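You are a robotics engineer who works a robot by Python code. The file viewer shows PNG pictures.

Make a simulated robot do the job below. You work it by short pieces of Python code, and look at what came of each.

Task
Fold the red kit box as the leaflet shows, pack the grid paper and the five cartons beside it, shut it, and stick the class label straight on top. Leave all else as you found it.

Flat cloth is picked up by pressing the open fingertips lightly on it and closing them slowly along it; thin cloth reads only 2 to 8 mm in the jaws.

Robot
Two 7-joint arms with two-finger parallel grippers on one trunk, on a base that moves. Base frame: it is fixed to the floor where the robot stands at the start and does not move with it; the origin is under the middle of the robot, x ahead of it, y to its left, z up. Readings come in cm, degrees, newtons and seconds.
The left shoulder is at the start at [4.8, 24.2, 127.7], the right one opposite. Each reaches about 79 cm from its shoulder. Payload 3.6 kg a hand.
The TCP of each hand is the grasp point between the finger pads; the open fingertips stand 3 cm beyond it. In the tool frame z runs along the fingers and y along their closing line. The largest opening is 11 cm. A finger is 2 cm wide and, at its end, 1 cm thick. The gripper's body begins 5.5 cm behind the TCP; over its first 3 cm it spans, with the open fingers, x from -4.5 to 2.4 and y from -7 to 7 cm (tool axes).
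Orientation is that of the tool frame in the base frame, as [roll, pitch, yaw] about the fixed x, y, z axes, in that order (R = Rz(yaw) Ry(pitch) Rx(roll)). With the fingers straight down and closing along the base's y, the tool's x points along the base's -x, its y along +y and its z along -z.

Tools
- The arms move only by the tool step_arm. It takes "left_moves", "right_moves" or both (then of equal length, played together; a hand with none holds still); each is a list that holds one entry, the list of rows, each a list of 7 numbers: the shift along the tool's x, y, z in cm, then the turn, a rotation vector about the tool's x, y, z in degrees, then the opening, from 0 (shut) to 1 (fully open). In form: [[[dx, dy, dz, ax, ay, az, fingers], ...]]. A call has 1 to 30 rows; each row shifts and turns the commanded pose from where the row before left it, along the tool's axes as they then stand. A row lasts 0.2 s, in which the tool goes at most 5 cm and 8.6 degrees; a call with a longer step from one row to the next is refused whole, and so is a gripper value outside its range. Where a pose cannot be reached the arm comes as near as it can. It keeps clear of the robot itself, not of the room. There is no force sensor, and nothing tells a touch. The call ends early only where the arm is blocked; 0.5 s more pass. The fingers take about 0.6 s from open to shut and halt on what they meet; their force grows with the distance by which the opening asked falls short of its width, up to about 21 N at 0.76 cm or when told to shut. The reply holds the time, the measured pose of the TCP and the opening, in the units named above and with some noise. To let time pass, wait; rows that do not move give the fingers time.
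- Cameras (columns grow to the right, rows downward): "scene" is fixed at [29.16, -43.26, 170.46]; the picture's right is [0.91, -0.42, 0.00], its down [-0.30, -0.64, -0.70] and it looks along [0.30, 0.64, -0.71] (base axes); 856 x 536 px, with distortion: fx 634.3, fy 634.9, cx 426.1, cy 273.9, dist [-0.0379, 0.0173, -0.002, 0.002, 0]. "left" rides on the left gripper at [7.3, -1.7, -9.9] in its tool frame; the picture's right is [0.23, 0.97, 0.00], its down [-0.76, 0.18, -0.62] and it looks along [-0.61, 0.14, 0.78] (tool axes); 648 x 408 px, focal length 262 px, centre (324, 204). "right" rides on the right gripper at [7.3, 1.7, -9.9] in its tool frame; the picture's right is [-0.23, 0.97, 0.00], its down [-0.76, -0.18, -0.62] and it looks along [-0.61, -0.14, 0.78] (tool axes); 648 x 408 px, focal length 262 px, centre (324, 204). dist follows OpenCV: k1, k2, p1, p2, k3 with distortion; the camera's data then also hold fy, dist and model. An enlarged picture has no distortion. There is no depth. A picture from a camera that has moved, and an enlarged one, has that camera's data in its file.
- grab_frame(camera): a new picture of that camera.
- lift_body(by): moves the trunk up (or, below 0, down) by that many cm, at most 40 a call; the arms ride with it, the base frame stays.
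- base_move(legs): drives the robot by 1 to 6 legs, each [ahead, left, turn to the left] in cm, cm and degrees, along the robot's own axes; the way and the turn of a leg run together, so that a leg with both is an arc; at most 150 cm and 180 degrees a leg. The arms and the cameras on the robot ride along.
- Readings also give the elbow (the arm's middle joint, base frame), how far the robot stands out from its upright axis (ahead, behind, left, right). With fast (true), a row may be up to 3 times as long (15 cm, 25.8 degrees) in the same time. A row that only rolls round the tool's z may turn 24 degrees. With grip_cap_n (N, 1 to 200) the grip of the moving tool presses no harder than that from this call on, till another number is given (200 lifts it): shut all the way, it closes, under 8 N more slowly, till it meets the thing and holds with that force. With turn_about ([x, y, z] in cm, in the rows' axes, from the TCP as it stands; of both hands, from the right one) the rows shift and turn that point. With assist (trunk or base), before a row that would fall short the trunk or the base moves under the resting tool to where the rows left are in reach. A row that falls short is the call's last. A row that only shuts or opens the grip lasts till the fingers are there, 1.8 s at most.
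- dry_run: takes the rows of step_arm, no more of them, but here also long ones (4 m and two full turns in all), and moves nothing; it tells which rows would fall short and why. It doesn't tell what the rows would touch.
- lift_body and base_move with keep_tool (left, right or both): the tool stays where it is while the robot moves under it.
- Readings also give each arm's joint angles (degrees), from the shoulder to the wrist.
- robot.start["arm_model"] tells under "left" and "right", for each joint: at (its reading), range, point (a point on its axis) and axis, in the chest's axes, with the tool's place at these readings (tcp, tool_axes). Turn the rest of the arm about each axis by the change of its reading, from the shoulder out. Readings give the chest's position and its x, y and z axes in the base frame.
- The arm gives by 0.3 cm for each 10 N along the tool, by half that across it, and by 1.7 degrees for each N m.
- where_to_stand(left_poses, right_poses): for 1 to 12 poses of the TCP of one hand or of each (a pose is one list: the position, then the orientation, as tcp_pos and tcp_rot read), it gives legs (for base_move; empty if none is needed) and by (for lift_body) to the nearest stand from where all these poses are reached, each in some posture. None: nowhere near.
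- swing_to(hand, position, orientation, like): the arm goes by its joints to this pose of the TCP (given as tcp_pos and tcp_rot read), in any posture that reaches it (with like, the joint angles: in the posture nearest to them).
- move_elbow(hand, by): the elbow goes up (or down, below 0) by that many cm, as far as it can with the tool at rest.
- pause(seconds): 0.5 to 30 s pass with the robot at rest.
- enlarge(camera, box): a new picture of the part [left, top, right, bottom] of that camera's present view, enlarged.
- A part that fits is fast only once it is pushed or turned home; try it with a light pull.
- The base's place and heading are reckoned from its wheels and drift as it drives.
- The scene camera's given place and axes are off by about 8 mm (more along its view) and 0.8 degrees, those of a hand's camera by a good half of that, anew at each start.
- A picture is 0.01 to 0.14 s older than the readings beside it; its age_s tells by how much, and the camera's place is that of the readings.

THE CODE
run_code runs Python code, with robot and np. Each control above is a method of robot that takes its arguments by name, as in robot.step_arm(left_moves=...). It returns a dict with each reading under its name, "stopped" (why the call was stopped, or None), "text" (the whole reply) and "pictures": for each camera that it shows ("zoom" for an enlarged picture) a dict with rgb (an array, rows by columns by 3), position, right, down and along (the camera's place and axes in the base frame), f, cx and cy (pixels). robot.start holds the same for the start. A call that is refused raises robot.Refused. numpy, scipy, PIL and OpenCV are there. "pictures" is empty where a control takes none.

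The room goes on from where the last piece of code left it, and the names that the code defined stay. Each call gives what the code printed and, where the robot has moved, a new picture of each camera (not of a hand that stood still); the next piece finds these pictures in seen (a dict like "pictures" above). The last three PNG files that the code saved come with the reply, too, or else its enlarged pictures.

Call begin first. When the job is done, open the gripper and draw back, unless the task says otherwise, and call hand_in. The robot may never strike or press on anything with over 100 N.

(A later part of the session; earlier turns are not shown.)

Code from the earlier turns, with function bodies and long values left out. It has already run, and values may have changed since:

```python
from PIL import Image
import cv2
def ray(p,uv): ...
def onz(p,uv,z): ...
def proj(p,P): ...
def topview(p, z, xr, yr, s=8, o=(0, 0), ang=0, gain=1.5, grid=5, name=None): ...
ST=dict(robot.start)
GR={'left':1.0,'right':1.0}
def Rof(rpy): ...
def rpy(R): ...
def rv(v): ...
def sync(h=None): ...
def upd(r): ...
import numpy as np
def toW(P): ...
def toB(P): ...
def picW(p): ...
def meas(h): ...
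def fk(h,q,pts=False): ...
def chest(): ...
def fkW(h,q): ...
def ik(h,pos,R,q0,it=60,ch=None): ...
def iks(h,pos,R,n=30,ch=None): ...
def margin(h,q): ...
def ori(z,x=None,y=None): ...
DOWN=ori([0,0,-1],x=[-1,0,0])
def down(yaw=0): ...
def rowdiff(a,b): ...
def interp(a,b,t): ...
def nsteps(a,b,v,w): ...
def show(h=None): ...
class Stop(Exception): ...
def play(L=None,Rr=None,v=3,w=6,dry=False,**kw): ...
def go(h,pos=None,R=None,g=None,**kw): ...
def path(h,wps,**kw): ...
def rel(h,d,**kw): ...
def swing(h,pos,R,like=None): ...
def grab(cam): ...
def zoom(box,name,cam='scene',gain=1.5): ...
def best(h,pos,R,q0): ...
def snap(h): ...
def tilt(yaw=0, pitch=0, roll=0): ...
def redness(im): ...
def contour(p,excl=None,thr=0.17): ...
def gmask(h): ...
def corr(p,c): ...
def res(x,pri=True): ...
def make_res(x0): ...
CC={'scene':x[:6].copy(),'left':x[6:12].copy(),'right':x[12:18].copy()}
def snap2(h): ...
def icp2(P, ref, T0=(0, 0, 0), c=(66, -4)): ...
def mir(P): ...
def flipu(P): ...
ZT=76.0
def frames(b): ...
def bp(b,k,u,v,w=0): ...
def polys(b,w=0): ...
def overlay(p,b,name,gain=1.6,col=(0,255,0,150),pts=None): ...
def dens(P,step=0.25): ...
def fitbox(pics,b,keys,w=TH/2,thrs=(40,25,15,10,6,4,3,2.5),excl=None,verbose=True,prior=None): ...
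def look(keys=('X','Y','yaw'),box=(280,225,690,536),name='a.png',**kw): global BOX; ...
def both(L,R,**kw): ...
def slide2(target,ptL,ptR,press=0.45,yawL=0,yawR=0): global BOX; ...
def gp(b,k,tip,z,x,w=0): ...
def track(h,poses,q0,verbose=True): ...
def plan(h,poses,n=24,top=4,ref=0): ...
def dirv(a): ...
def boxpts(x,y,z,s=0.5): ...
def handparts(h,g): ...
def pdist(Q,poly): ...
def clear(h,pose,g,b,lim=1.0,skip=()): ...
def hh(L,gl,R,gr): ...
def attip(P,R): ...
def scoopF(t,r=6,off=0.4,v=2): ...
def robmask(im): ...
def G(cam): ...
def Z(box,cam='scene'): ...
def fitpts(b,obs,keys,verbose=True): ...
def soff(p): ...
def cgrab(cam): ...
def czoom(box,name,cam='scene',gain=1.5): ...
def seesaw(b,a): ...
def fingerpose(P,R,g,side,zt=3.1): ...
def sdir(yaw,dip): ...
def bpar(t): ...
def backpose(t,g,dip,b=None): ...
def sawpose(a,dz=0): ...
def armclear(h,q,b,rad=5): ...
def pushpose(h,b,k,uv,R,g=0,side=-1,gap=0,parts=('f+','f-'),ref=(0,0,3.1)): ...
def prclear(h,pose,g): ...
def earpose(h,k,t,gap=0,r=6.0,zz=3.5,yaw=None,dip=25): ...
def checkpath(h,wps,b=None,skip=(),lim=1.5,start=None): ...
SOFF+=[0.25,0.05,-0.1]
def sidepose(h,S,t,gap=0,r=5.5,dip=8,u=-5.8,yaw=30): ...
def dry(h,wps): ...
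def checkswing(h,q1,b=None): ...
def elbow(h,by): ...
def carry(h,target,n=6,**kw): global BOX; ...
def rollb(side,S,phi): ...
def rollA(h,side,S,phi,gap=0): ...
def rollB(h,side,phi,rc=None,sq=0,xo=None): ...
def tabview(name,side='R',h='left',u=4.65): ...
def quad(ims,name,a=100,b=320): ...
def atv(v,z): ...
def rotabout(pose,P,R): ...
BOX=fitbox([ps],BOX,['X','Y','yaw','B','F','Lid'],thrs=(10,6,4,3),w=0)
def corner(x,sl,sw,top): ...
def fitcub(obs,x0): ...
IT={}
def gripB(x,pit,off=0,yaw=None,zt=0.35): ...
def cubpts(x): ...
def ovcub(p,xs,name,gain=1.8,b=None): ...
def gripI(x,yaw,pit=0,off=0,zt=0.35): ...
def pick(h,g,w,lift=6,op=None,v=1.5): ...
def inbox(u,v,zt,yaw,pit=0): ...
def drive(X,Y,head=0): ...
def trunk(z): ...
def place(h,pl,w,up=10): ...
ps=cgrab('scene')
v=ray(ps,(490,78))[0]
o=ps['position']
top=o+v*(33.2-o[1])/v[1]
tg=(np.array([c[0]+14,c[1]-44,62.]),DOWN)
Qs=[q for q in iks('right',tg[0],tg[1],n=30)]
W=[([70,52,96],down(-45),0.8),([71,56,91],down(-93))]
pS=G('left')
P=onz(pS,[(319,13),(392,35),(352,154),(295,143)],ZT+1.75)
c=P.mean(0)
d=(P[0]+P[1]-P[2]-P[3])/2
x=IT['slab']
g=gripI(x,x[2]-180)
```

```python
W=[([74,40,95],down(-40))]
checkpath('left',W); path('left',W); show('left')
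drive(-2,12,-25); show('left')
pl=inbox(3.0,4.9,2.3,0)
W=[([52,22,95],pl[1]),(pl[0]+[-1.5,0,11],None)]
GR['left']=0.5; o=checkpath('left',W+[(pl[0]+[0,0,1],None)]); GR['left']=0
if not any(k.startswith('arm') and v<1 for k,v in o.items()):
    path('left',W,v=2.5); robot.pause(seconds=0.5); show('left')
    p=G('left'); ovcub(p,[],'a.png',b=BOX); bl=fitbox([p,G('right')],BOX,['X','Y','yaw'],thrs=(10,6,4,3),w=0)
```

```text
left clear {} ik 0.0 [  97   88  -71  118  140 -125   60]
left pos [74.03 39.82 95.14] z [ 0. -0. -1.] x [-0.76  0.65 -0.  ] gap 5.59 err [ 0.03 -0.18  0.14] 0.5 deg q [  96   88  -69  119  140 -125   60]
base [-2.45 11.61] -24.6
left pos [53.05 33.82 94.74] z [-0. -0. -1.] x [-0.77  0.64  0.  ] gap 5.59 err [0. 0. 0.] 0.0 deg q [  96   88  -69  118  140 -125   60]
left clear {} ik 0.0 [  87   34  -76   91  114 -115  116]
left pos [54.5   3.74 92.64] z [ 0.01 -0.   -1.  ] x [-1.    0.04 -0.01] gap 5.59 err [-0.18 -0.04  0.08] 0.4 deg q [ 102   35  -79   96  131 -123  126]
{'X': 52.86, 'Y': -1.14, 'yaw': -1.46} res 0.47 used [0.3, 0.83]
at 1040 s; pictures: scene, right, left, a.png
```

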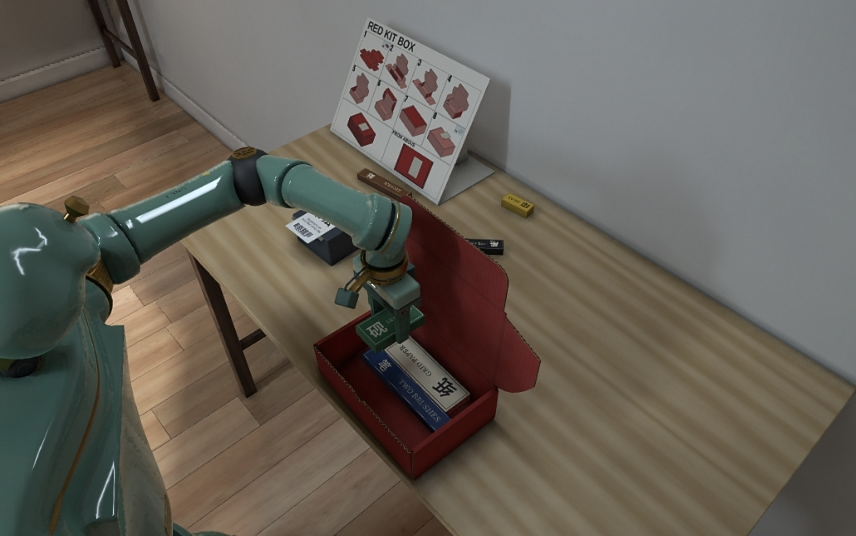

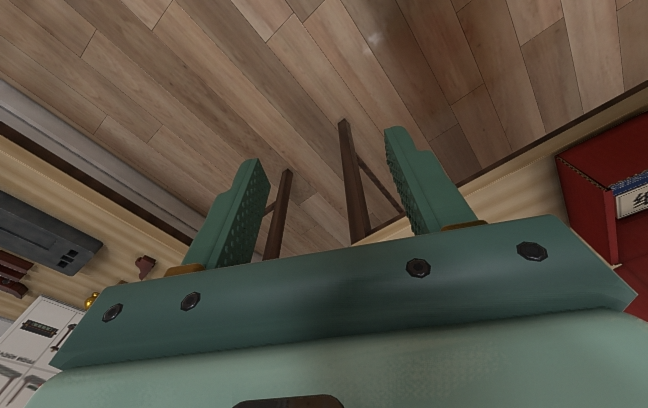

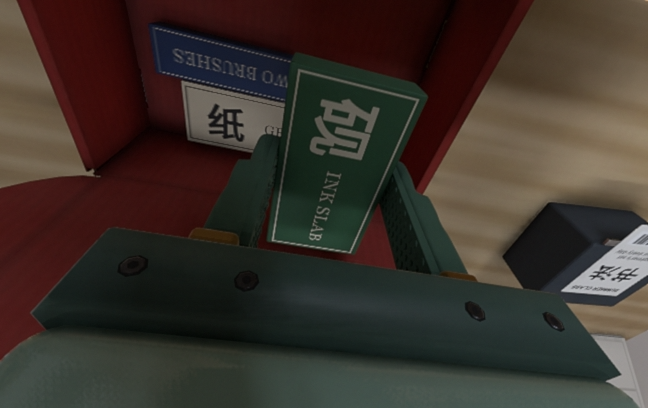

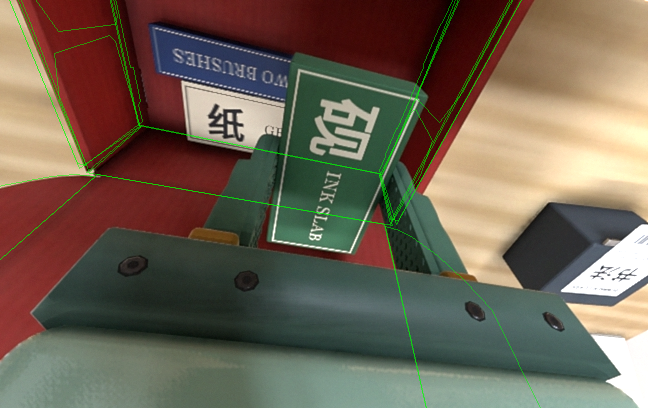

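```python
pl=inbox(2.8,4.9,2.25,0); place('left',pl,5.6,up=12)
def outleft():
    W=[([51,15,96],down(-10)),([54,34,96],down(-45))]; checkpath('left',W); path('left',W)
outleft()
drive(19,18,-25)
x=IT['weight']; x[:2]+=[0.15,0.35]; g=gripI(x,x[2]-180)
W=[(g[0]+[-3,0,12],g[1],0.55)]
checkpath('left',W); path('left',W); robot.pause(seconds=0.5); show('left')
ovcub(G('left'),[IT['weight'],IT['stick'],IT['seal']],'a.png')
```

```text
err [-0.18  0.06  0.18]
left clear {} ik 0.0 [  94   86  -66  115  142 -129   56]
base [19.08 18.4 ] -24.8
left clear {} ik 0.0 [  88   81  -66   90  129 -121   -8]
left pos [84.53 46.92 91.18] z [-0. -0. -1.] x [-0.13  0.99  0.  ] gap 6.05 err [-0.06  0.01 -0.27] 0.2 deg q [  87   81  -65   90  128 -121   -8]
at 1056 s; pictures: scene, right, left, a.png
```

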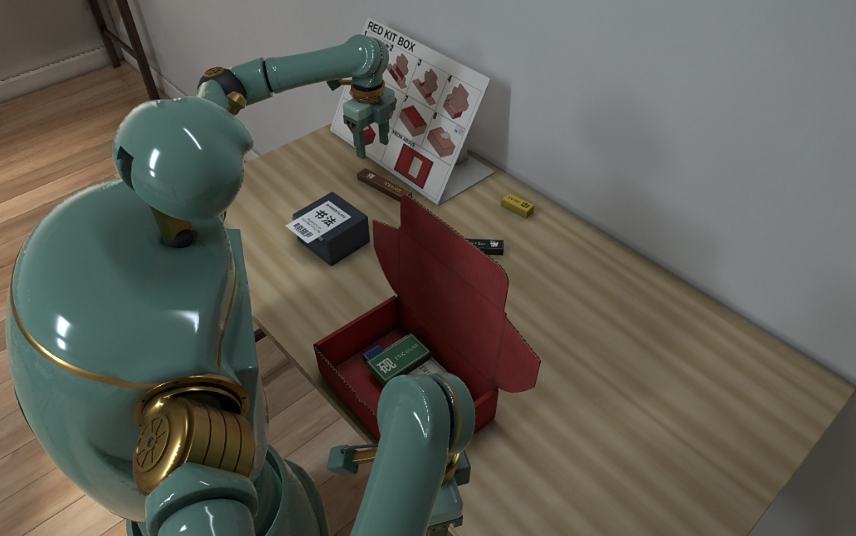

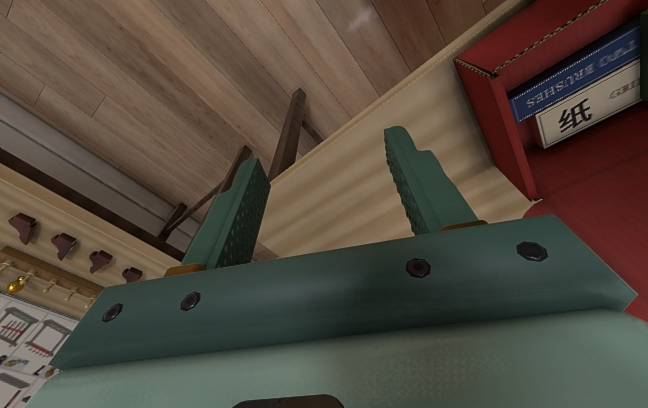

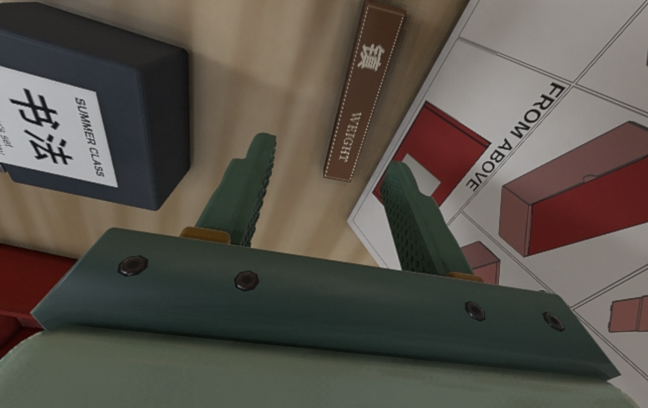

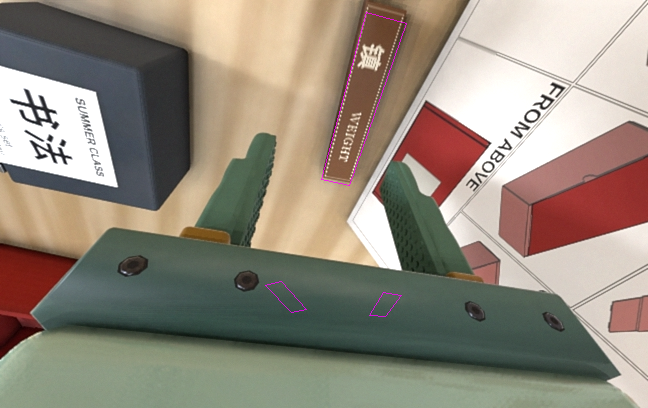

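```python
x=IT['weight']; x[1]+=0.5; g=gripI(x,x[2]-180)
pick('left',g,x[4],lift=4,op=5.0/11)
path('left',[([82,46,95],None),([76,42,95],down(-70))])
drive(-2,12,-25)
pl=inbox(-4.05,-1.0,0.45,-90)
W=[([50,24,95],pl[1]),(pl[0]+[0,0,12],None)]
GR['left']=0.3; o=checkpath('left',W+[(pl[0]+[0,0,1],None)]); GR['left']=0
if not any(k.startswith('arm') and v<1 for k,v in o.items()):
    path('left',W,v=2.5); robot.pause(seconds=0.5); show('left')
    p=G('left'); ovcub(p,[],'a.png',b=BOX); bl=fitbox([p,G('right')],BOX,['X','Y','yaw'],thrs=(10,6,4,3),w=0)
```

```text
gap 2.94 want 3.12 err [-0.04 -0.05 -0.16]
gap 2.94
base [-2.25 11.35] -24.6
left clear {'f-:F': 1.4} ik 0.0 [  79   23  -71   97  111 -125   43]
left pos [48.6  -2.12 91.62] z [ 0. -0. -1.] x [0.04 1.   0.  ] gap 2.94 err [-0.32 -0.25 -0.09] 0.3 deg q [  97   24  -74   98  131 -130   51]
{'X': 53.39, 'Y': -1.14, 'yaw': -3.03} res 0.84 used [0.34, 0.83]
at 1070 s; pictures: scene, right, left, a.png
```

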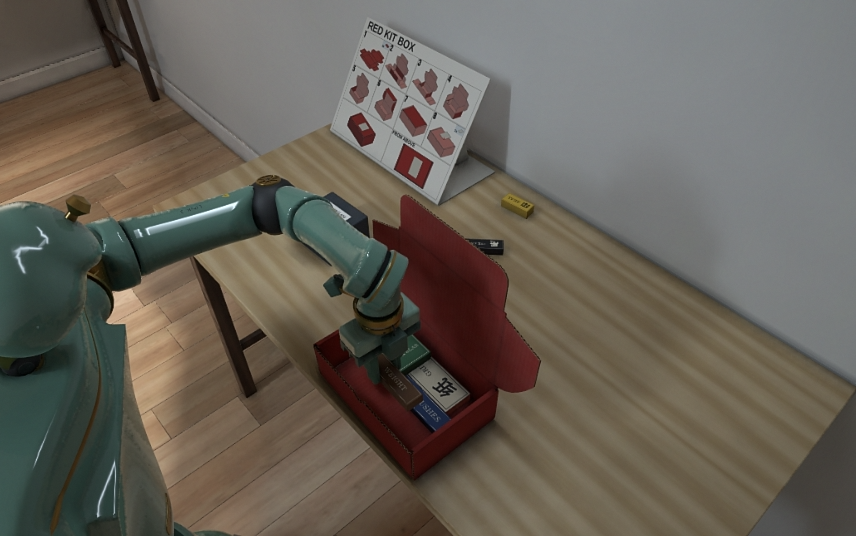

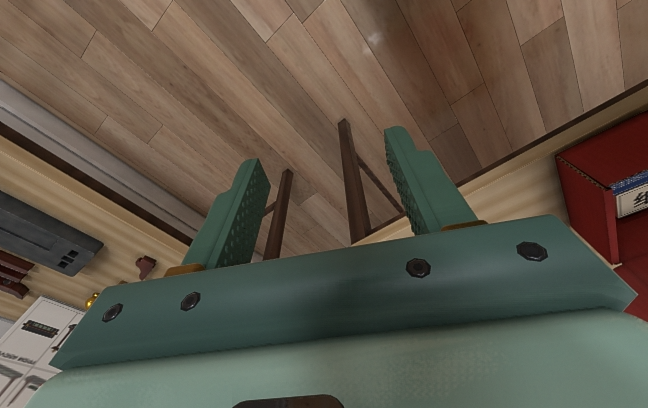

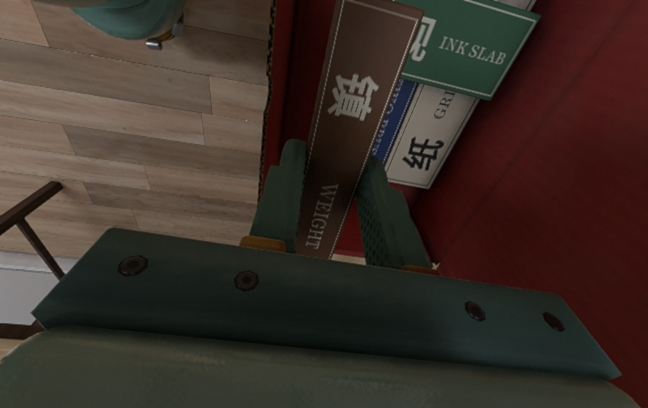

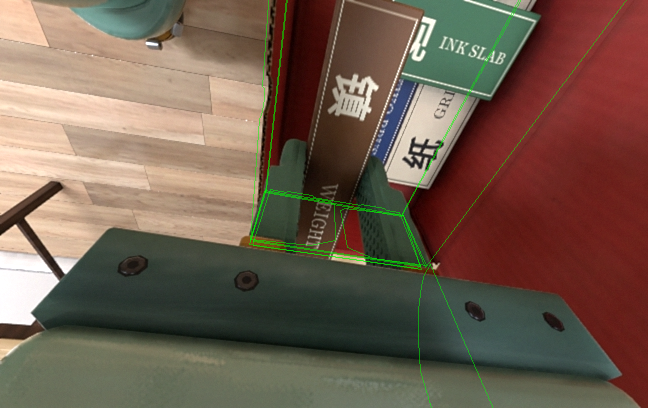

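```python
place('left',pl,2.95,up=12); robot.pause(seconds=0.5)
ovcub(G('left'),[],'b.png',b=BOX,gain=2.3)
outleft()
drive(19,18,-25)
x=IT['stick']; g=gripI(x,x[2]-180)
W=[([78,32,94],g[1],0.55),(g[0]+[-2,2,11],None)]
checkpath('left',W+[g],lim=1); path('left',W); robot.pause(seconds=0.5); show('left')
pK=G('left'); ovcub(pK,[IT['stick'],IT['seal']],'a.png')
```

```text
err [-0.03 -0.17  0.04]
left clear {} ik 0.0 [ 107   87  -79  115  142 -128   55]
base [19.03 19.01] -24.8
left clear {'f+:table': 0.3, 'f-:table': 0.3} ik 0.0 [  89   31  -77   60  109 -105   39]
left pos [87.73 17.83 90.51] z [ 0.  0. -1.] x [-0.69  0.73  0.  ] gap 6.05 err [ 0.01 -0.01  0.06] 0.2 deg q [ 100   39  -79   74  125 -120   53]
at 1088 s; pictures: scene, right, left, b.png, a.png
```

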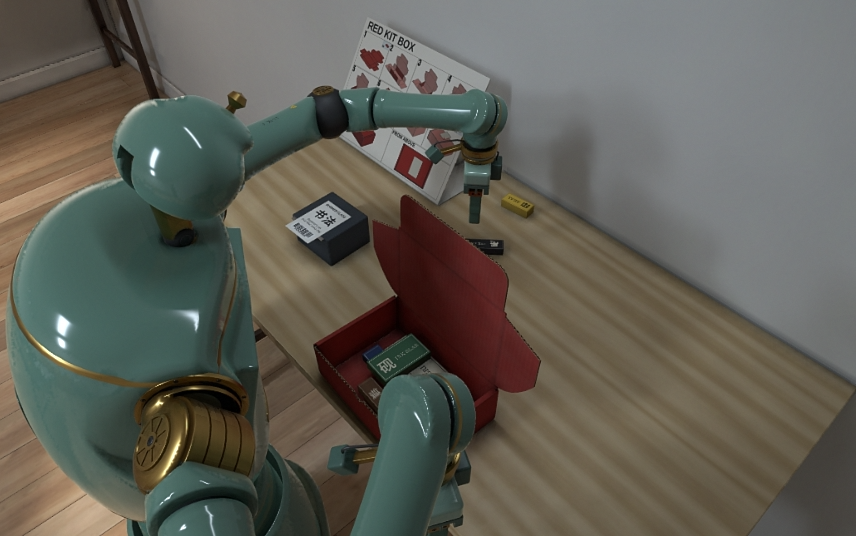

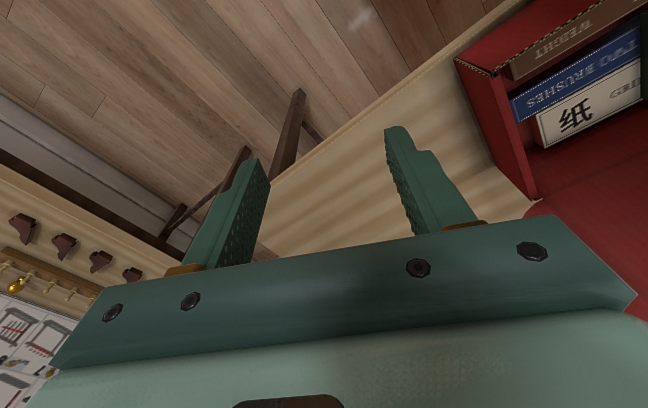

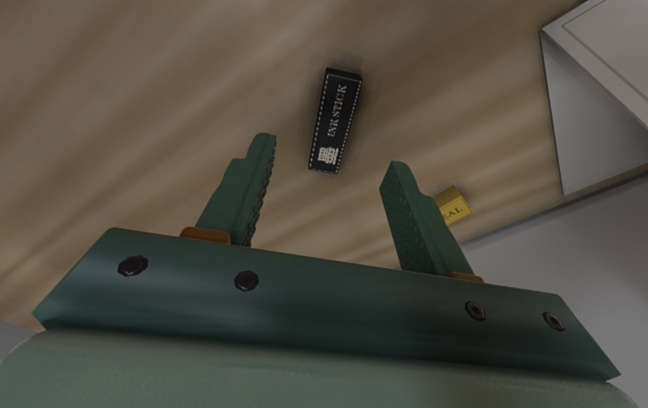

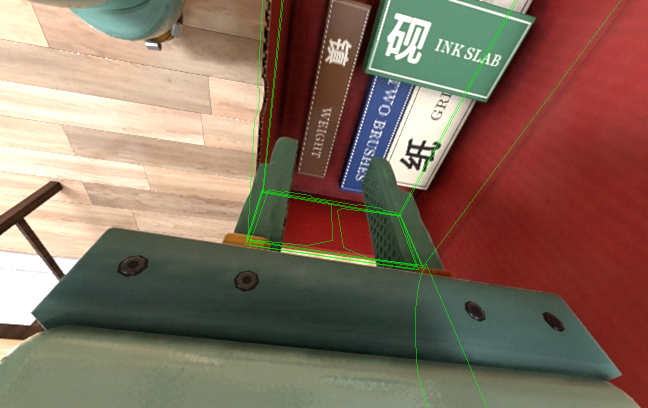

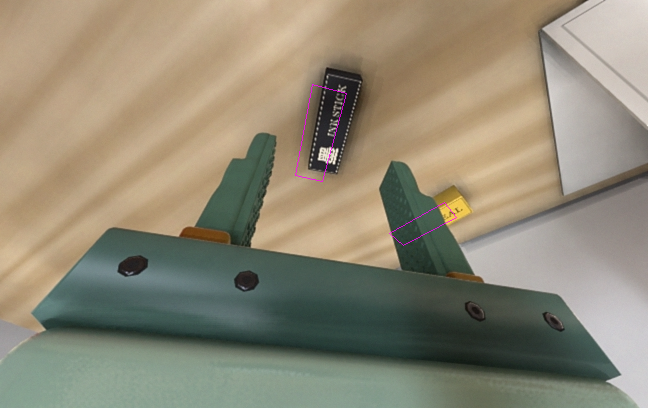

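```python
def refit(name,p,px):
    x=IT[name];P=onz(p,px,ZT+x[5]);c=P.mean(0);d=(P[0]+P[1]-P[2]-P[3])/2;a=np.degrees(np.arctan2(d[1],d[0]))
    a=x[2]+((a-x[2]+90)%180-90);off=c[:2]-x[:2];print(name,'shift',off,'yaw',round(a,1),'was',round(x[2],1),'len',np.linalg.norm(d).round(2));x[:2]=c[:2];x[2]=a;return off
off=refit('stick',pK,[(326,73),(361,80),(337,174),(308,169)]); IT['seal'][:2]+=off
x=IT['stick']; g=gripI(x,x[2]-180)
pick('left',g,x[4],lift=6)
W=[([82,27,95],None),([76,38,95],down(-45))]; checkpath('left',W); path('left',W)
drive(-2,12,-25)
W=[([51,22,95],down(BOX['yaw'])),(inbox(0,-1.5,13,0)[0],None)]
GR['left']=0.3; o=checkpath('left',W); GR['left']=0
if not any(k.startswith('arm') and v<1 for k,v in o.items()):
    path('left',W,v=2.5); robot.pause(seconds=0.5); show('left')
    p=G('left'); bl=fitbox([p,G('right')],BOX,['X','Y','yaw'],thrs=(20,14,10,6,4,3),w=0); ovcub(p,[],'a.png',b=bl,gain=2.2)
```

```text
stick shift [-0.12  1.49] yaw 135.4 was 133.4 len 8.92
gap 2.89 want 2.88 err [-0.14 -0.13 -0.06]
gap 2.89
left clear {} ik 0.0 [ 104   82  -78  115  139 -125   57]
base [-1.51 11.28] -25.0
left clear {} ik 0.0 [ 107   26  -87   90  130 -115  126]
left pos [52.89 -2.47 92.16] z [ 0.01 -0.   -1.  ] x [-1.    0.04 -0.01] gap 2.89 err [-0.07  0.04 -0.1 ] 0.4 deg q [ 108   26  -88   91  130 -114  126]
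{'X': 53.3, 'Y': -0.87, 'yaw': -0.61} res 0.41 used [0.26, 0.79]
at 1103 s; pictures: scene, right, left, a.png
```

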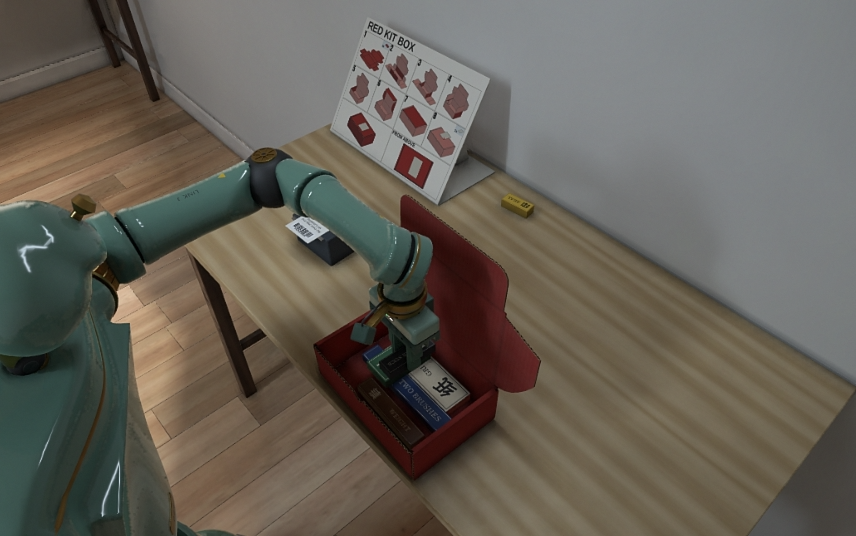

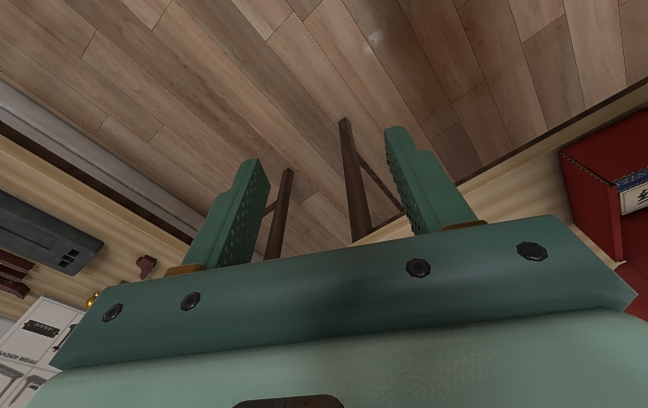

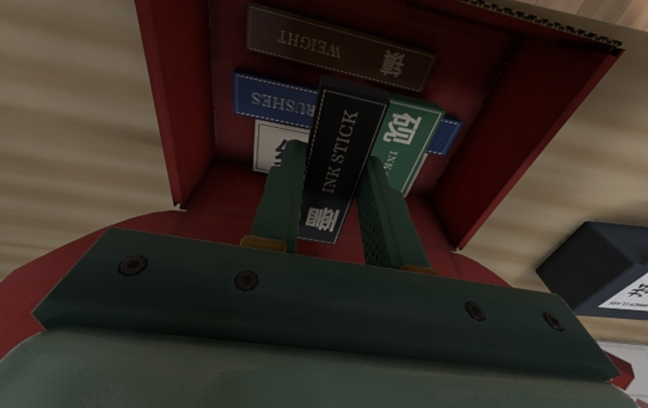

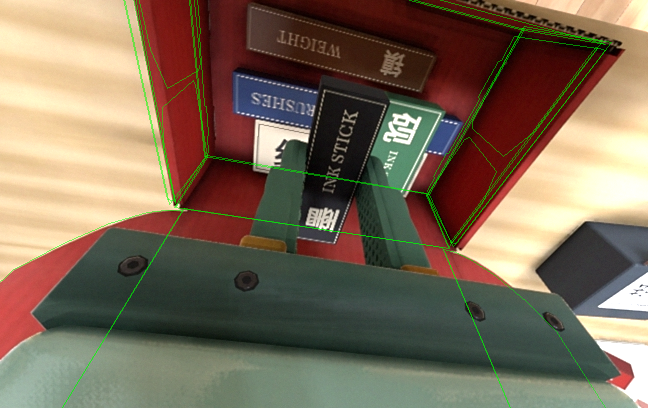

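```python
BOX=dict(bl,Y=bl['Y']+0.2)
pl=inbox(3.0,-1.5,2.25,0); place('left',pl,2.9,up=12); robot.pause(seconds=0.5)
ovcub(G('left'),[],'b.png',gain=2.3)
outleft()
drive(20,17,-25)
x=IT['seal']; g=gripI(x,x[2]-90,33)
print(ik('left',g[0],g[1],[89,31,-77,60,109,-105,39]))
W=[([82,30,95],tilt(0,15),0.9),(g[0]+[-7,-1,9],g[1])]
checkpath('left',W+[g],lim=1); path('left',W); robot.pause(seconds=0.5); show('left')
pK=czoom((220,40,440,200),None,'left'); ovcub(pK,[IT['seal']],'a.png')
```

```text
err [-0.15 -0.03  0.19]
left clear {} ik 0.0 [ 105   88  -76  117  142 -128   55]
base [19.92 17.44] -24.5
(array([ 87.07,  32.41, -78.8 ,  50.6 ,  69.74, -73.6 ,  80.05]), np.float64(0.01773031889557607))
left clear {'f+:table': 0.3, 'f-:table': 0.3} ik 0.0 [ 88  33 -81  51  71 -73  80]
left pos [96.6  20.29 88.28] z [ 0.54  0.08 -0.84] x [-0.83 -0.12 -0.54] gap 9.82 err [ 0.1   0.16 -0.21] 0.1 deg q [ 94  44 -80  82  80 -96 101]
at 1120 s; pictures: scene, right, left, b.png, a.png
```

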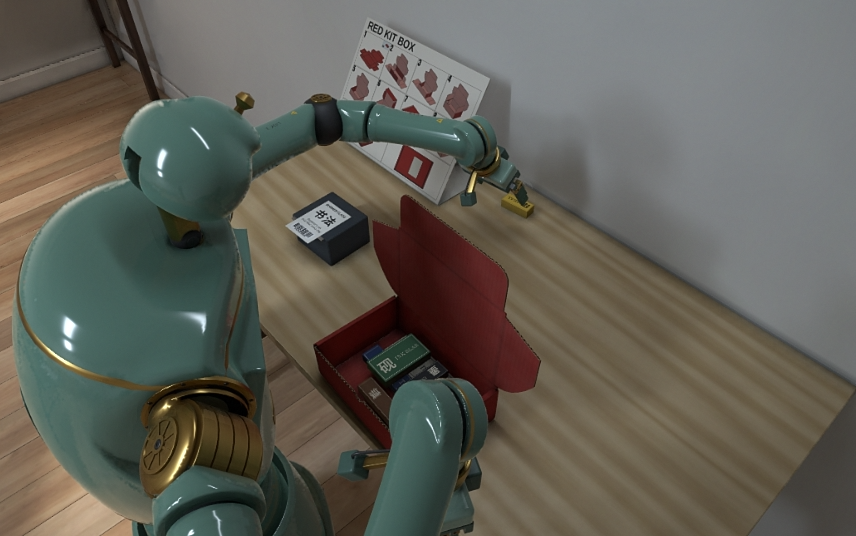

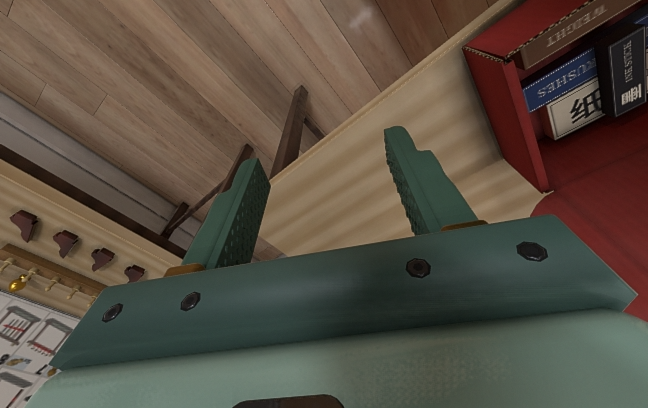

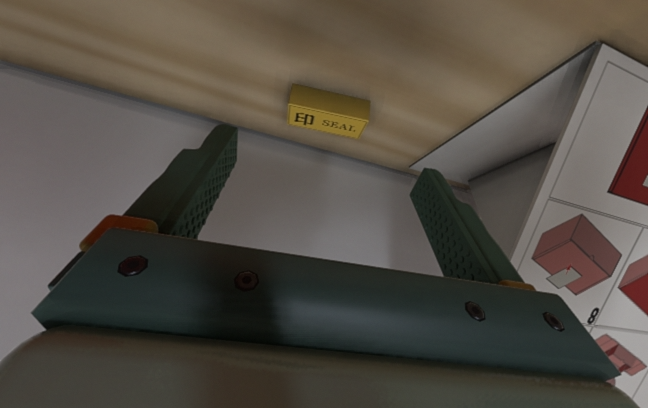

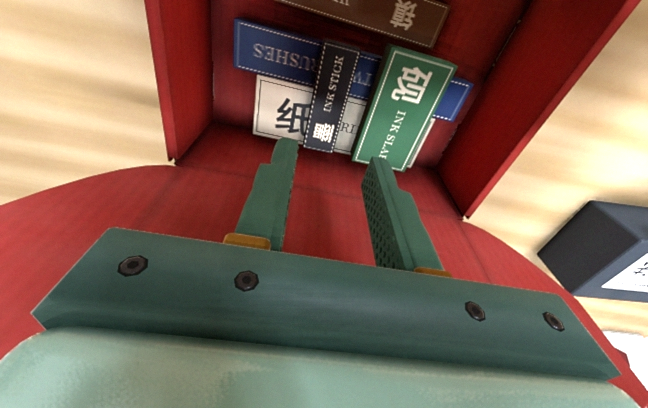

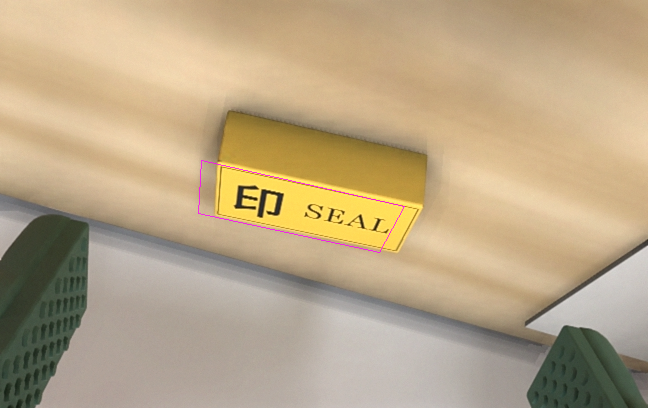

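```python
refit('seal',pK,[(424,204),(399,253),(216,217),(218,161)])
x=IT['seal']; g=gripI(x,x[2]-90,33,0.3)
path('left',[(g[0]+[-1.5,0,3],g[1],0.92)],v=1.5); go('left',g[0],v=0.8); go('left',g=0.0); upd(robot.pause(seconds=0.5)); print(ST['left_finger_gap'])
rel('left',[-1,0,5],v=1.2)
W=[([88,26,95],None),([78,36,96],tilt(-40,25))]; checkpath('left',W); path('left',W); print(ST['left_finger_gap'])
drive(-2,12,-25)
pz=corr(zoom((320,10,500,215),None),CC['scene'])
o=np.array([92.1,33.2,76]);up=np.array([0.4935,0,0.8697]);rt=np.array([0,-1.,0]);s=22
A,B=np.meshgrid(np.arange(0,45*s)/s-44,32-np.arange(0,33*s)/s)
uv=proj(pz,(o+A.reshape(-1,1)*rt+B.reshape(-1,1)*up)).reshape(A.shape+(2,)).astype(np.float32)
Image.fromarray(np.clip(cv2.remap(pz['rgb'],uv[...,0],uv[...,1],cv2.INTER_CUBIC)*1.7,0,255).astype(np.uint8)).save('a.png')
```

```text
seal shift [-0.29  0.56] yaw 100.0 was 98.3 len 7.0
6.94
left clear {} ik 0.0 [ 98  95 -72 125 116 -88  42]
6.94
base [-2.31 11.96] -24.4
at 1132 s; pictures: scene, right, left, a.png
```

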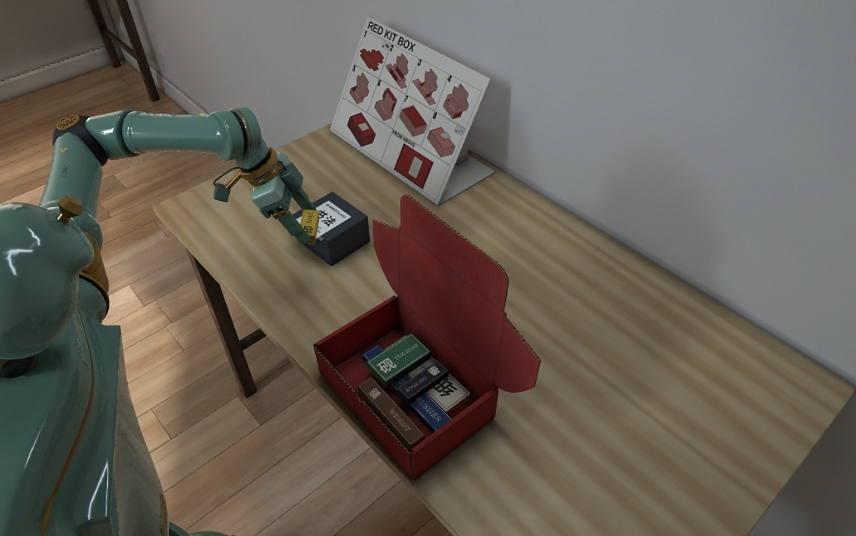

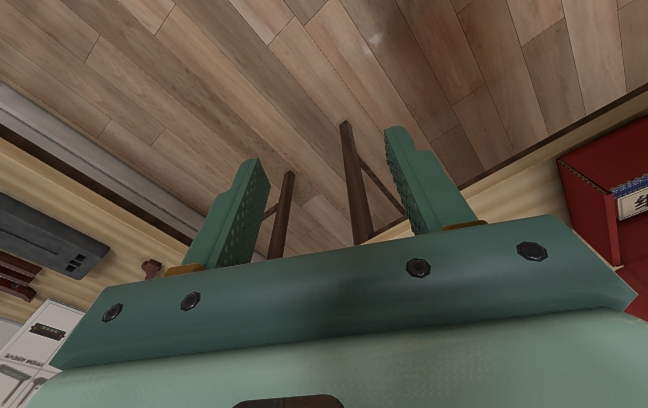

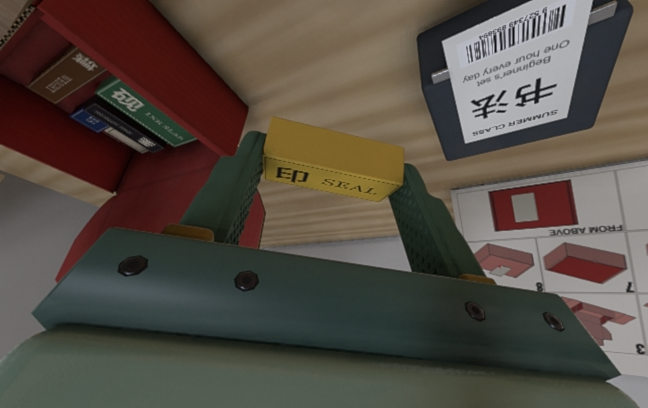

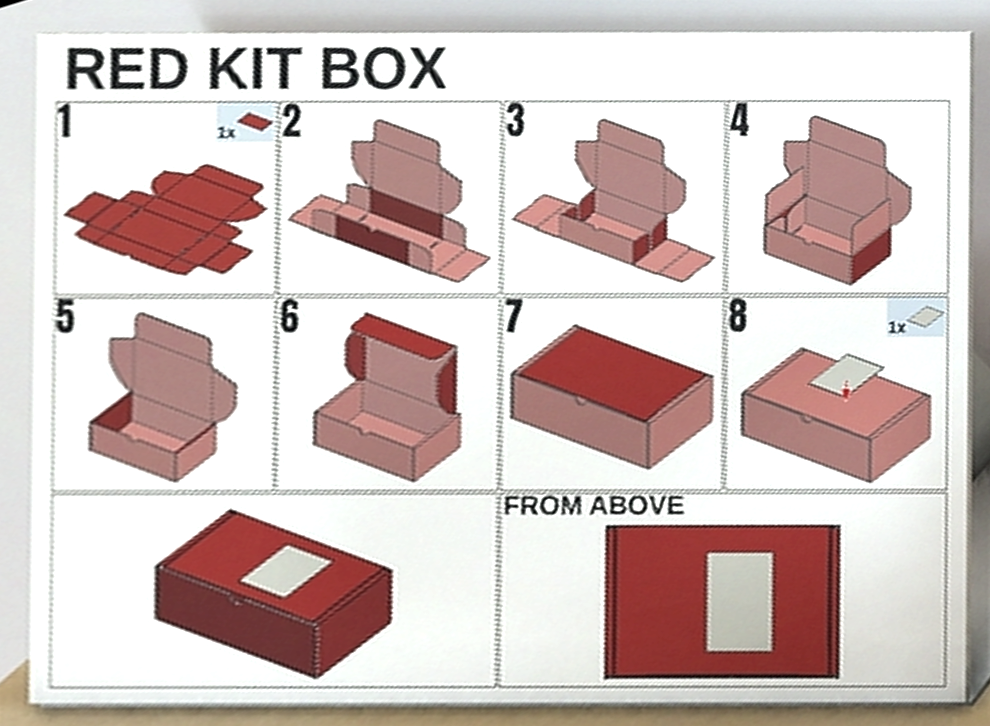

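```python
W=[([51,20,96],tilt(-90,33)),(inbox(0.5,-3,14,-90,33)[0],tilt(BOX['yaw']-90,33))]
GR['left']=0.63; o=checkpath('left',W); GR['left']=0
if not any(v<1 for k,v in o.items()):
    path('left',W,v=2.5); robot.pause(seconds=0.5); show('left')
    p=G('left'); bl=fitbox([p,G('right')],BOX,['X','Y','yaw'],thrs=(20,14,10,6,4,3),w=0); ovcub(p,[],'a.png',b=bl,gain=2.2)
    BOX=bl; pl=inbox(1.2,-6.8,2.3,-90,33)
    GR['left']=0.72; checkpath('left',[(pl[0]+[0,0,8],pl[1]),pl],lim=2); GR['left']=0
```

```text
left clear {} ik 0.0 [ 98  43 -78 103 112 -77  14]
left pos [53.94 -2.   93.17] z [-0.   -0.55 -0.84] x [ 0.01  0.84 -0.55] gap 6.94 err [ 0.16 -0.02 -0.13] 0.3 deg q [ 97  43 -78 103 112 -77  14]
{'X': 53.43, 'Y': -0.5, 'yaw': -1.93} res 0.44 used [0.07, 0.83]
left clear {'body:Lid': 1.5, 'body:B': 1.6} ik 0.0 [ 85  35 -80  92  99 -66   5]
at 1137 s; pictures: scene, left, a.png
```

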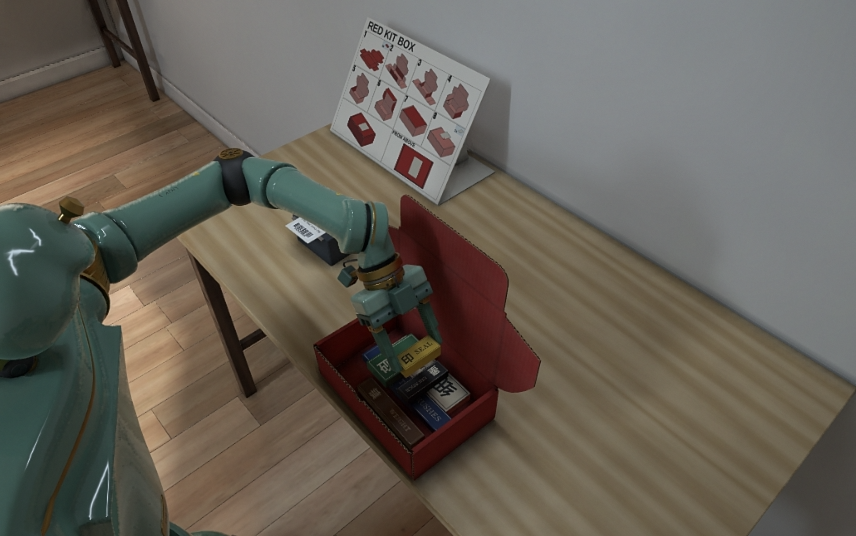

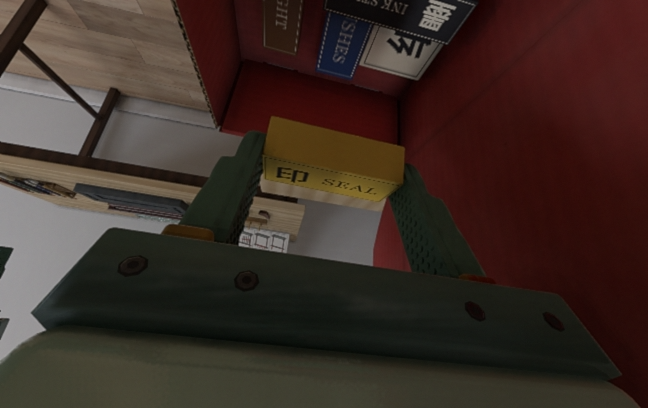

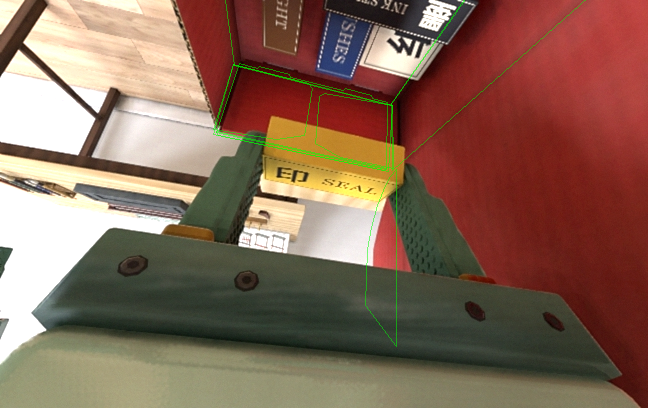

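```python
import inspect
print(pl)
place('left',pl,6.95,up=12)
```

```text
(array([54.46, -5.65, 81.6 ]), array([[ 0.03,  1.  , -0.02],
       [ 0.84, -0.03, -0.54],
       [-0.54,  0.  , -0.84]]))
err [0.1  0.11 0.19]
at 1144 s; pictures: scene, left
```

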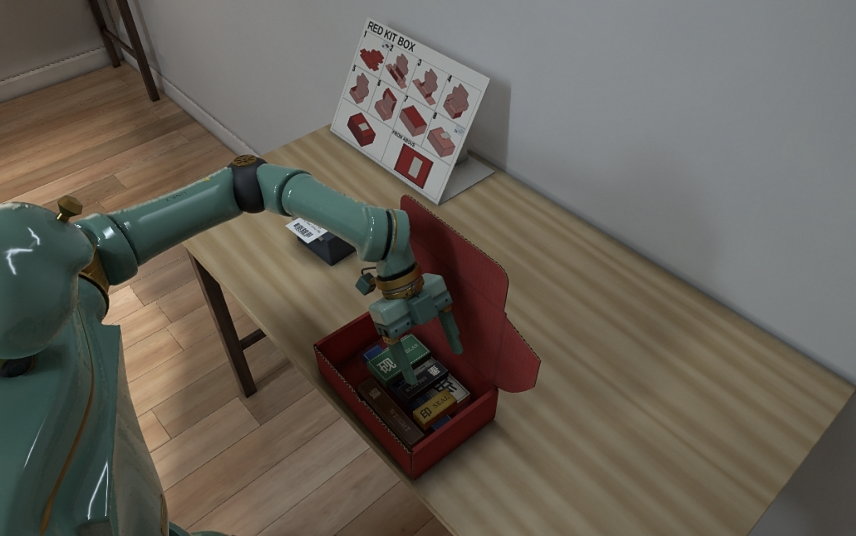

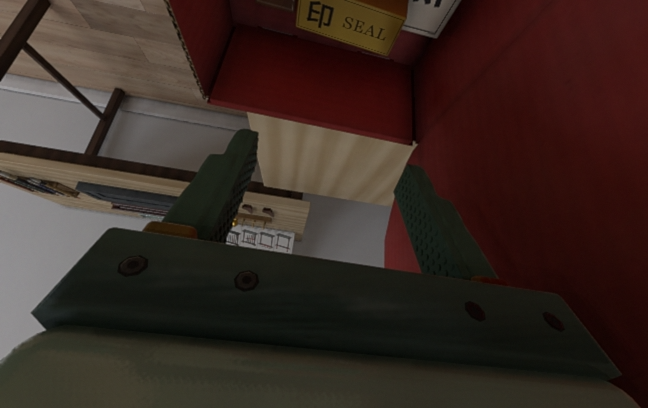

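```python
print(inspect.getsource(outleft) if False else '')
outleft()
p=czoom([300,300,560,490],'z1.png','scene',1.6)
p=czoom([325,10,500,210],'z2.png','scene',1.2)
show()
```

```text
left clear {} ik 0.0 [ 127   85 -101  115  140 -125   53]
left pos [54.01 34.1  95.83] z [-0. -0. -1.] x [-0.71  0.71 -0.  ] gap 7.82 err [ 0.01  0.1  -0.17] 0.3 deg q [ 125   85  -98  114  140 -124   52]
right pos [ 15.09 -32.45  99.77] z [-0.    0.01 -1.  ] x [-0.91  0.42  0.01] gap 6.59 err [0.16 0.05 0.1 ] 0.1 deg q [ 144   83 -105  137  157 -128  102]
at 1148 s; pictures: scene, left, z1.png, z2.png
```

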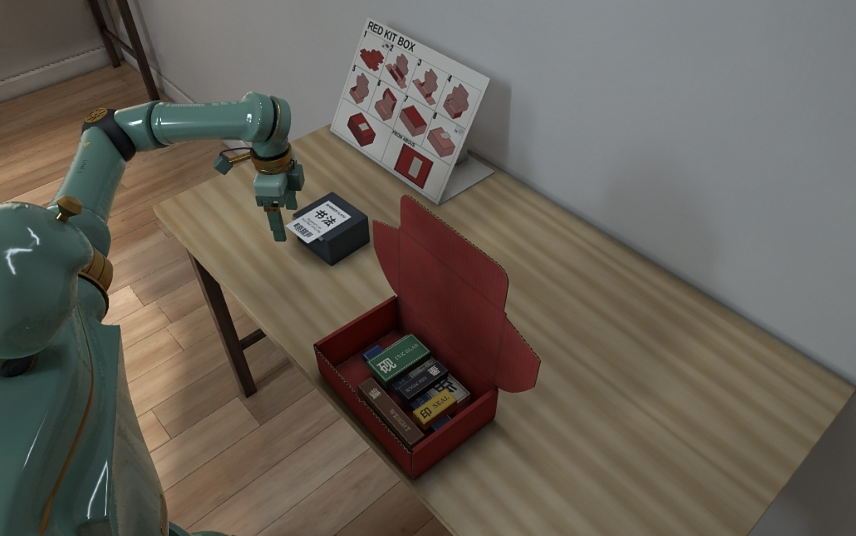

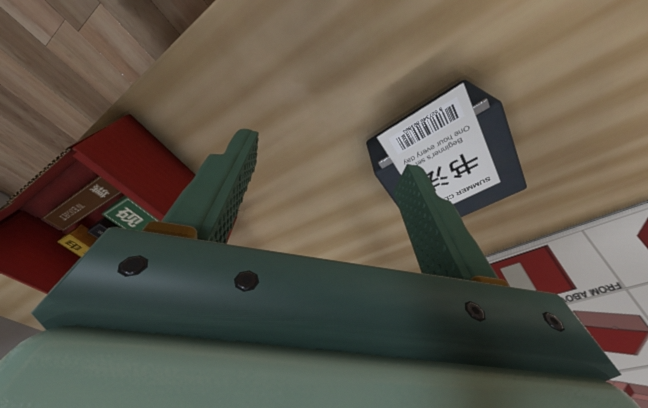

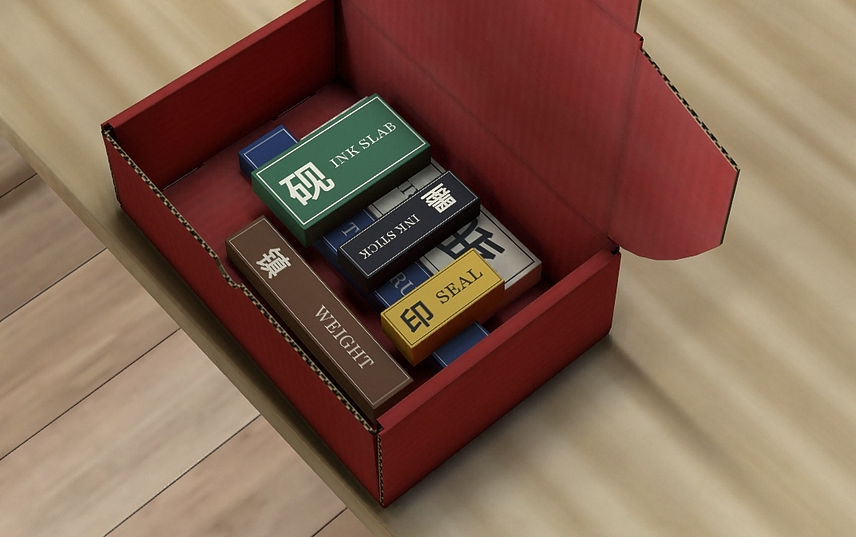

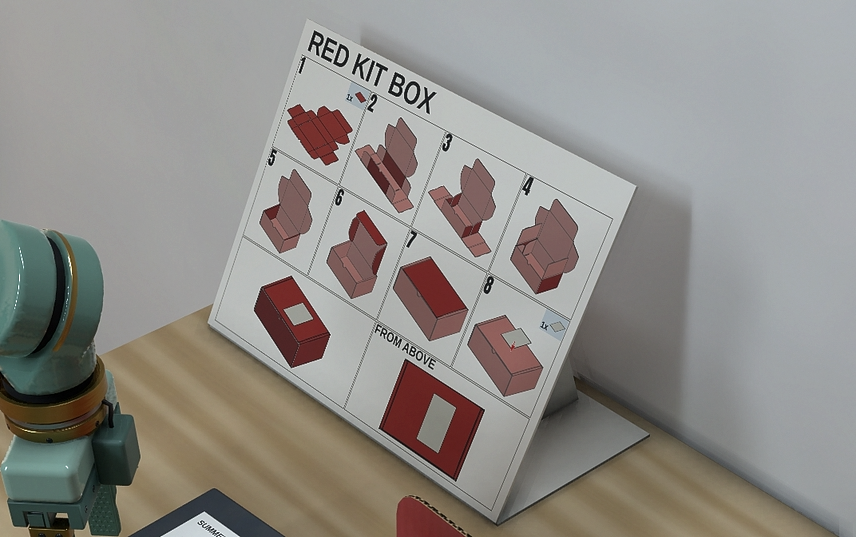

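```python
print(chest())
for h in('left','right'):
    o=fkW(h,np.array(ST[h+'_joint angles'],float));print(h,np.round(o[2],1))
print(robot.start['arm_model']['left'])
for k,P in handparts('left',0).items(): print(k,P.min(0),P.max(0))
print(SOFF)
```

```text
(array([  5.91,   8.2 , 108.5 ]), array([[ 0.88,  0.42,  0.23],
       [-0.4 ,  0.91, -0.11],
       [-0.25,  0.  ,  0.97]]))
left [[ 14.9  23.2 108. ]
 [ 17.7  29.4 108. ]
 [ 22.2  37.6 108.3]
 [ 35.2  55.3 109.5]
 [ 42.9  49.7 111.4]
 [ 54.2  34.1 114.8]
 [ 54.2  34.1 109.3]]
right [[  0.4  -8.4 108. ]
 [ -2.4 -14.6 108. ]
 [ -5.5 -23.4 108.7]
 [-10.1 -44.8 111.5]
 [ -1.2 -42.5 114.5]
 [ 15.2 -32.6 118.7]
 [ 15.1 -32.5 113.2]]
{'at': [-47.34, 42.92, 53.84, 112.33, 99.89, -114.21, 20.91], 'range': [[-66.0, 170.0], [-23.0, 147.0], [-147.0, 147.0], [2.0, 144.0], [-164.0, 164.0], [-164.0, 164.0], [-172.0, 172.0]], 'point': [[1.97, 17.36, 0.02], [1.97, 24.16, 0.03], [-3.07, 30.54, -4.62], [-12.48, 47.14, -15.64], [-4.3, 52.28, -15.83], [14.27, 57.93, -13.24], [14.7, 57.93, -18.72]], 'axis': [[0.0, -1.0, -0.0001], [0.6779, 0.0, -0.7352], [0.5383, -0.681, 0.4964], [0.2519, -0.432, -0.866], [-0.9484, -0.2881, -0.1321], [-0.3477, -0.8088, 0.4742], [-0.0784, -0.0002, 0.9969]], 'slides': [False, False, False, False, False, False, False], 'tcp': [15.76, 57.93, -32.18], 'tool_axes': [[-0.9969, 0.0005, -0.0784], [0.0005, 1.0, 0.0002], [0.0784, 0.0002, -0.9969]]}
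f+ [-1.3  0.  -5.5] [1.3 1.9 3.1]
f- [-1.3 -1.9 -5.5] [ 1.3 -0.   3.1]
body [ -4.5  -6.6 -13. ] [ 2.6  6.6 -5.5]
cam [  6.3  -3.9 -13. ] [10.2  0.1 -9. ]
wrist [ -4.2  -4.2 -29. ] [  4.2   4.2 -13. ]
[ 0.57 -0.05  0.1 ]
at 1148 s; pictures: none, as the robot has not moved
```

```python
w=[((48,32,100),down(-40),0.3)]
checkpath('left',w)
path('left',w)
trunk(124)
show()
drive(3,0,0)
show();print(chest())
```

```text
left clear {} ik 0.0 [ 132   87  -95  126  156 -136   77]
chest [  0.97  10.43 123.75]
left pos [ 48.12  31.97 115.4 ] z [-0.  0. -1.] x [-0.77  0.64  0.01] gap 3.26 err [0. 0. 0.] 0.0 deg q [ 103   78  -76  116  153 -138   76]
right pos [ 15.08 -32.56 115.09] z [-0.01  0.01 -1.  ] x [-0.91  0.42  0.01] gap 6.59 err [0. 0. 0.] 0.0 deg q [ 112   76  -85  127  154 -131  101]
base [ 2.95 -0.39] 1.5
left pos [ 39.66  39.94 115.38] z [ 0.  0. -1.] x [-0.97  0.24  0.  ] gap 3.26 err [0. 0. 0.] 0.0 deg q [ 102   78  -76  116  152 -138   76]
right pos [ 37.96 -32.45 115.32] z [-0.01  0.   -1.  ] x [-1.   -0.02  0.01] gap 6.59 err [0. 0. 0.] 0.0 deg q [ 112   76  -85  127  154 -131  101]
(array([  6.63,   0.06, 123.76]), array([[ 0.99, -0.02,  0.11],
       [ 0.02,  1.  ,  0.  ],
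       [-0.11,  0.  ,  0.99]]))
at 1156 s; pictures: scene, right, left
```

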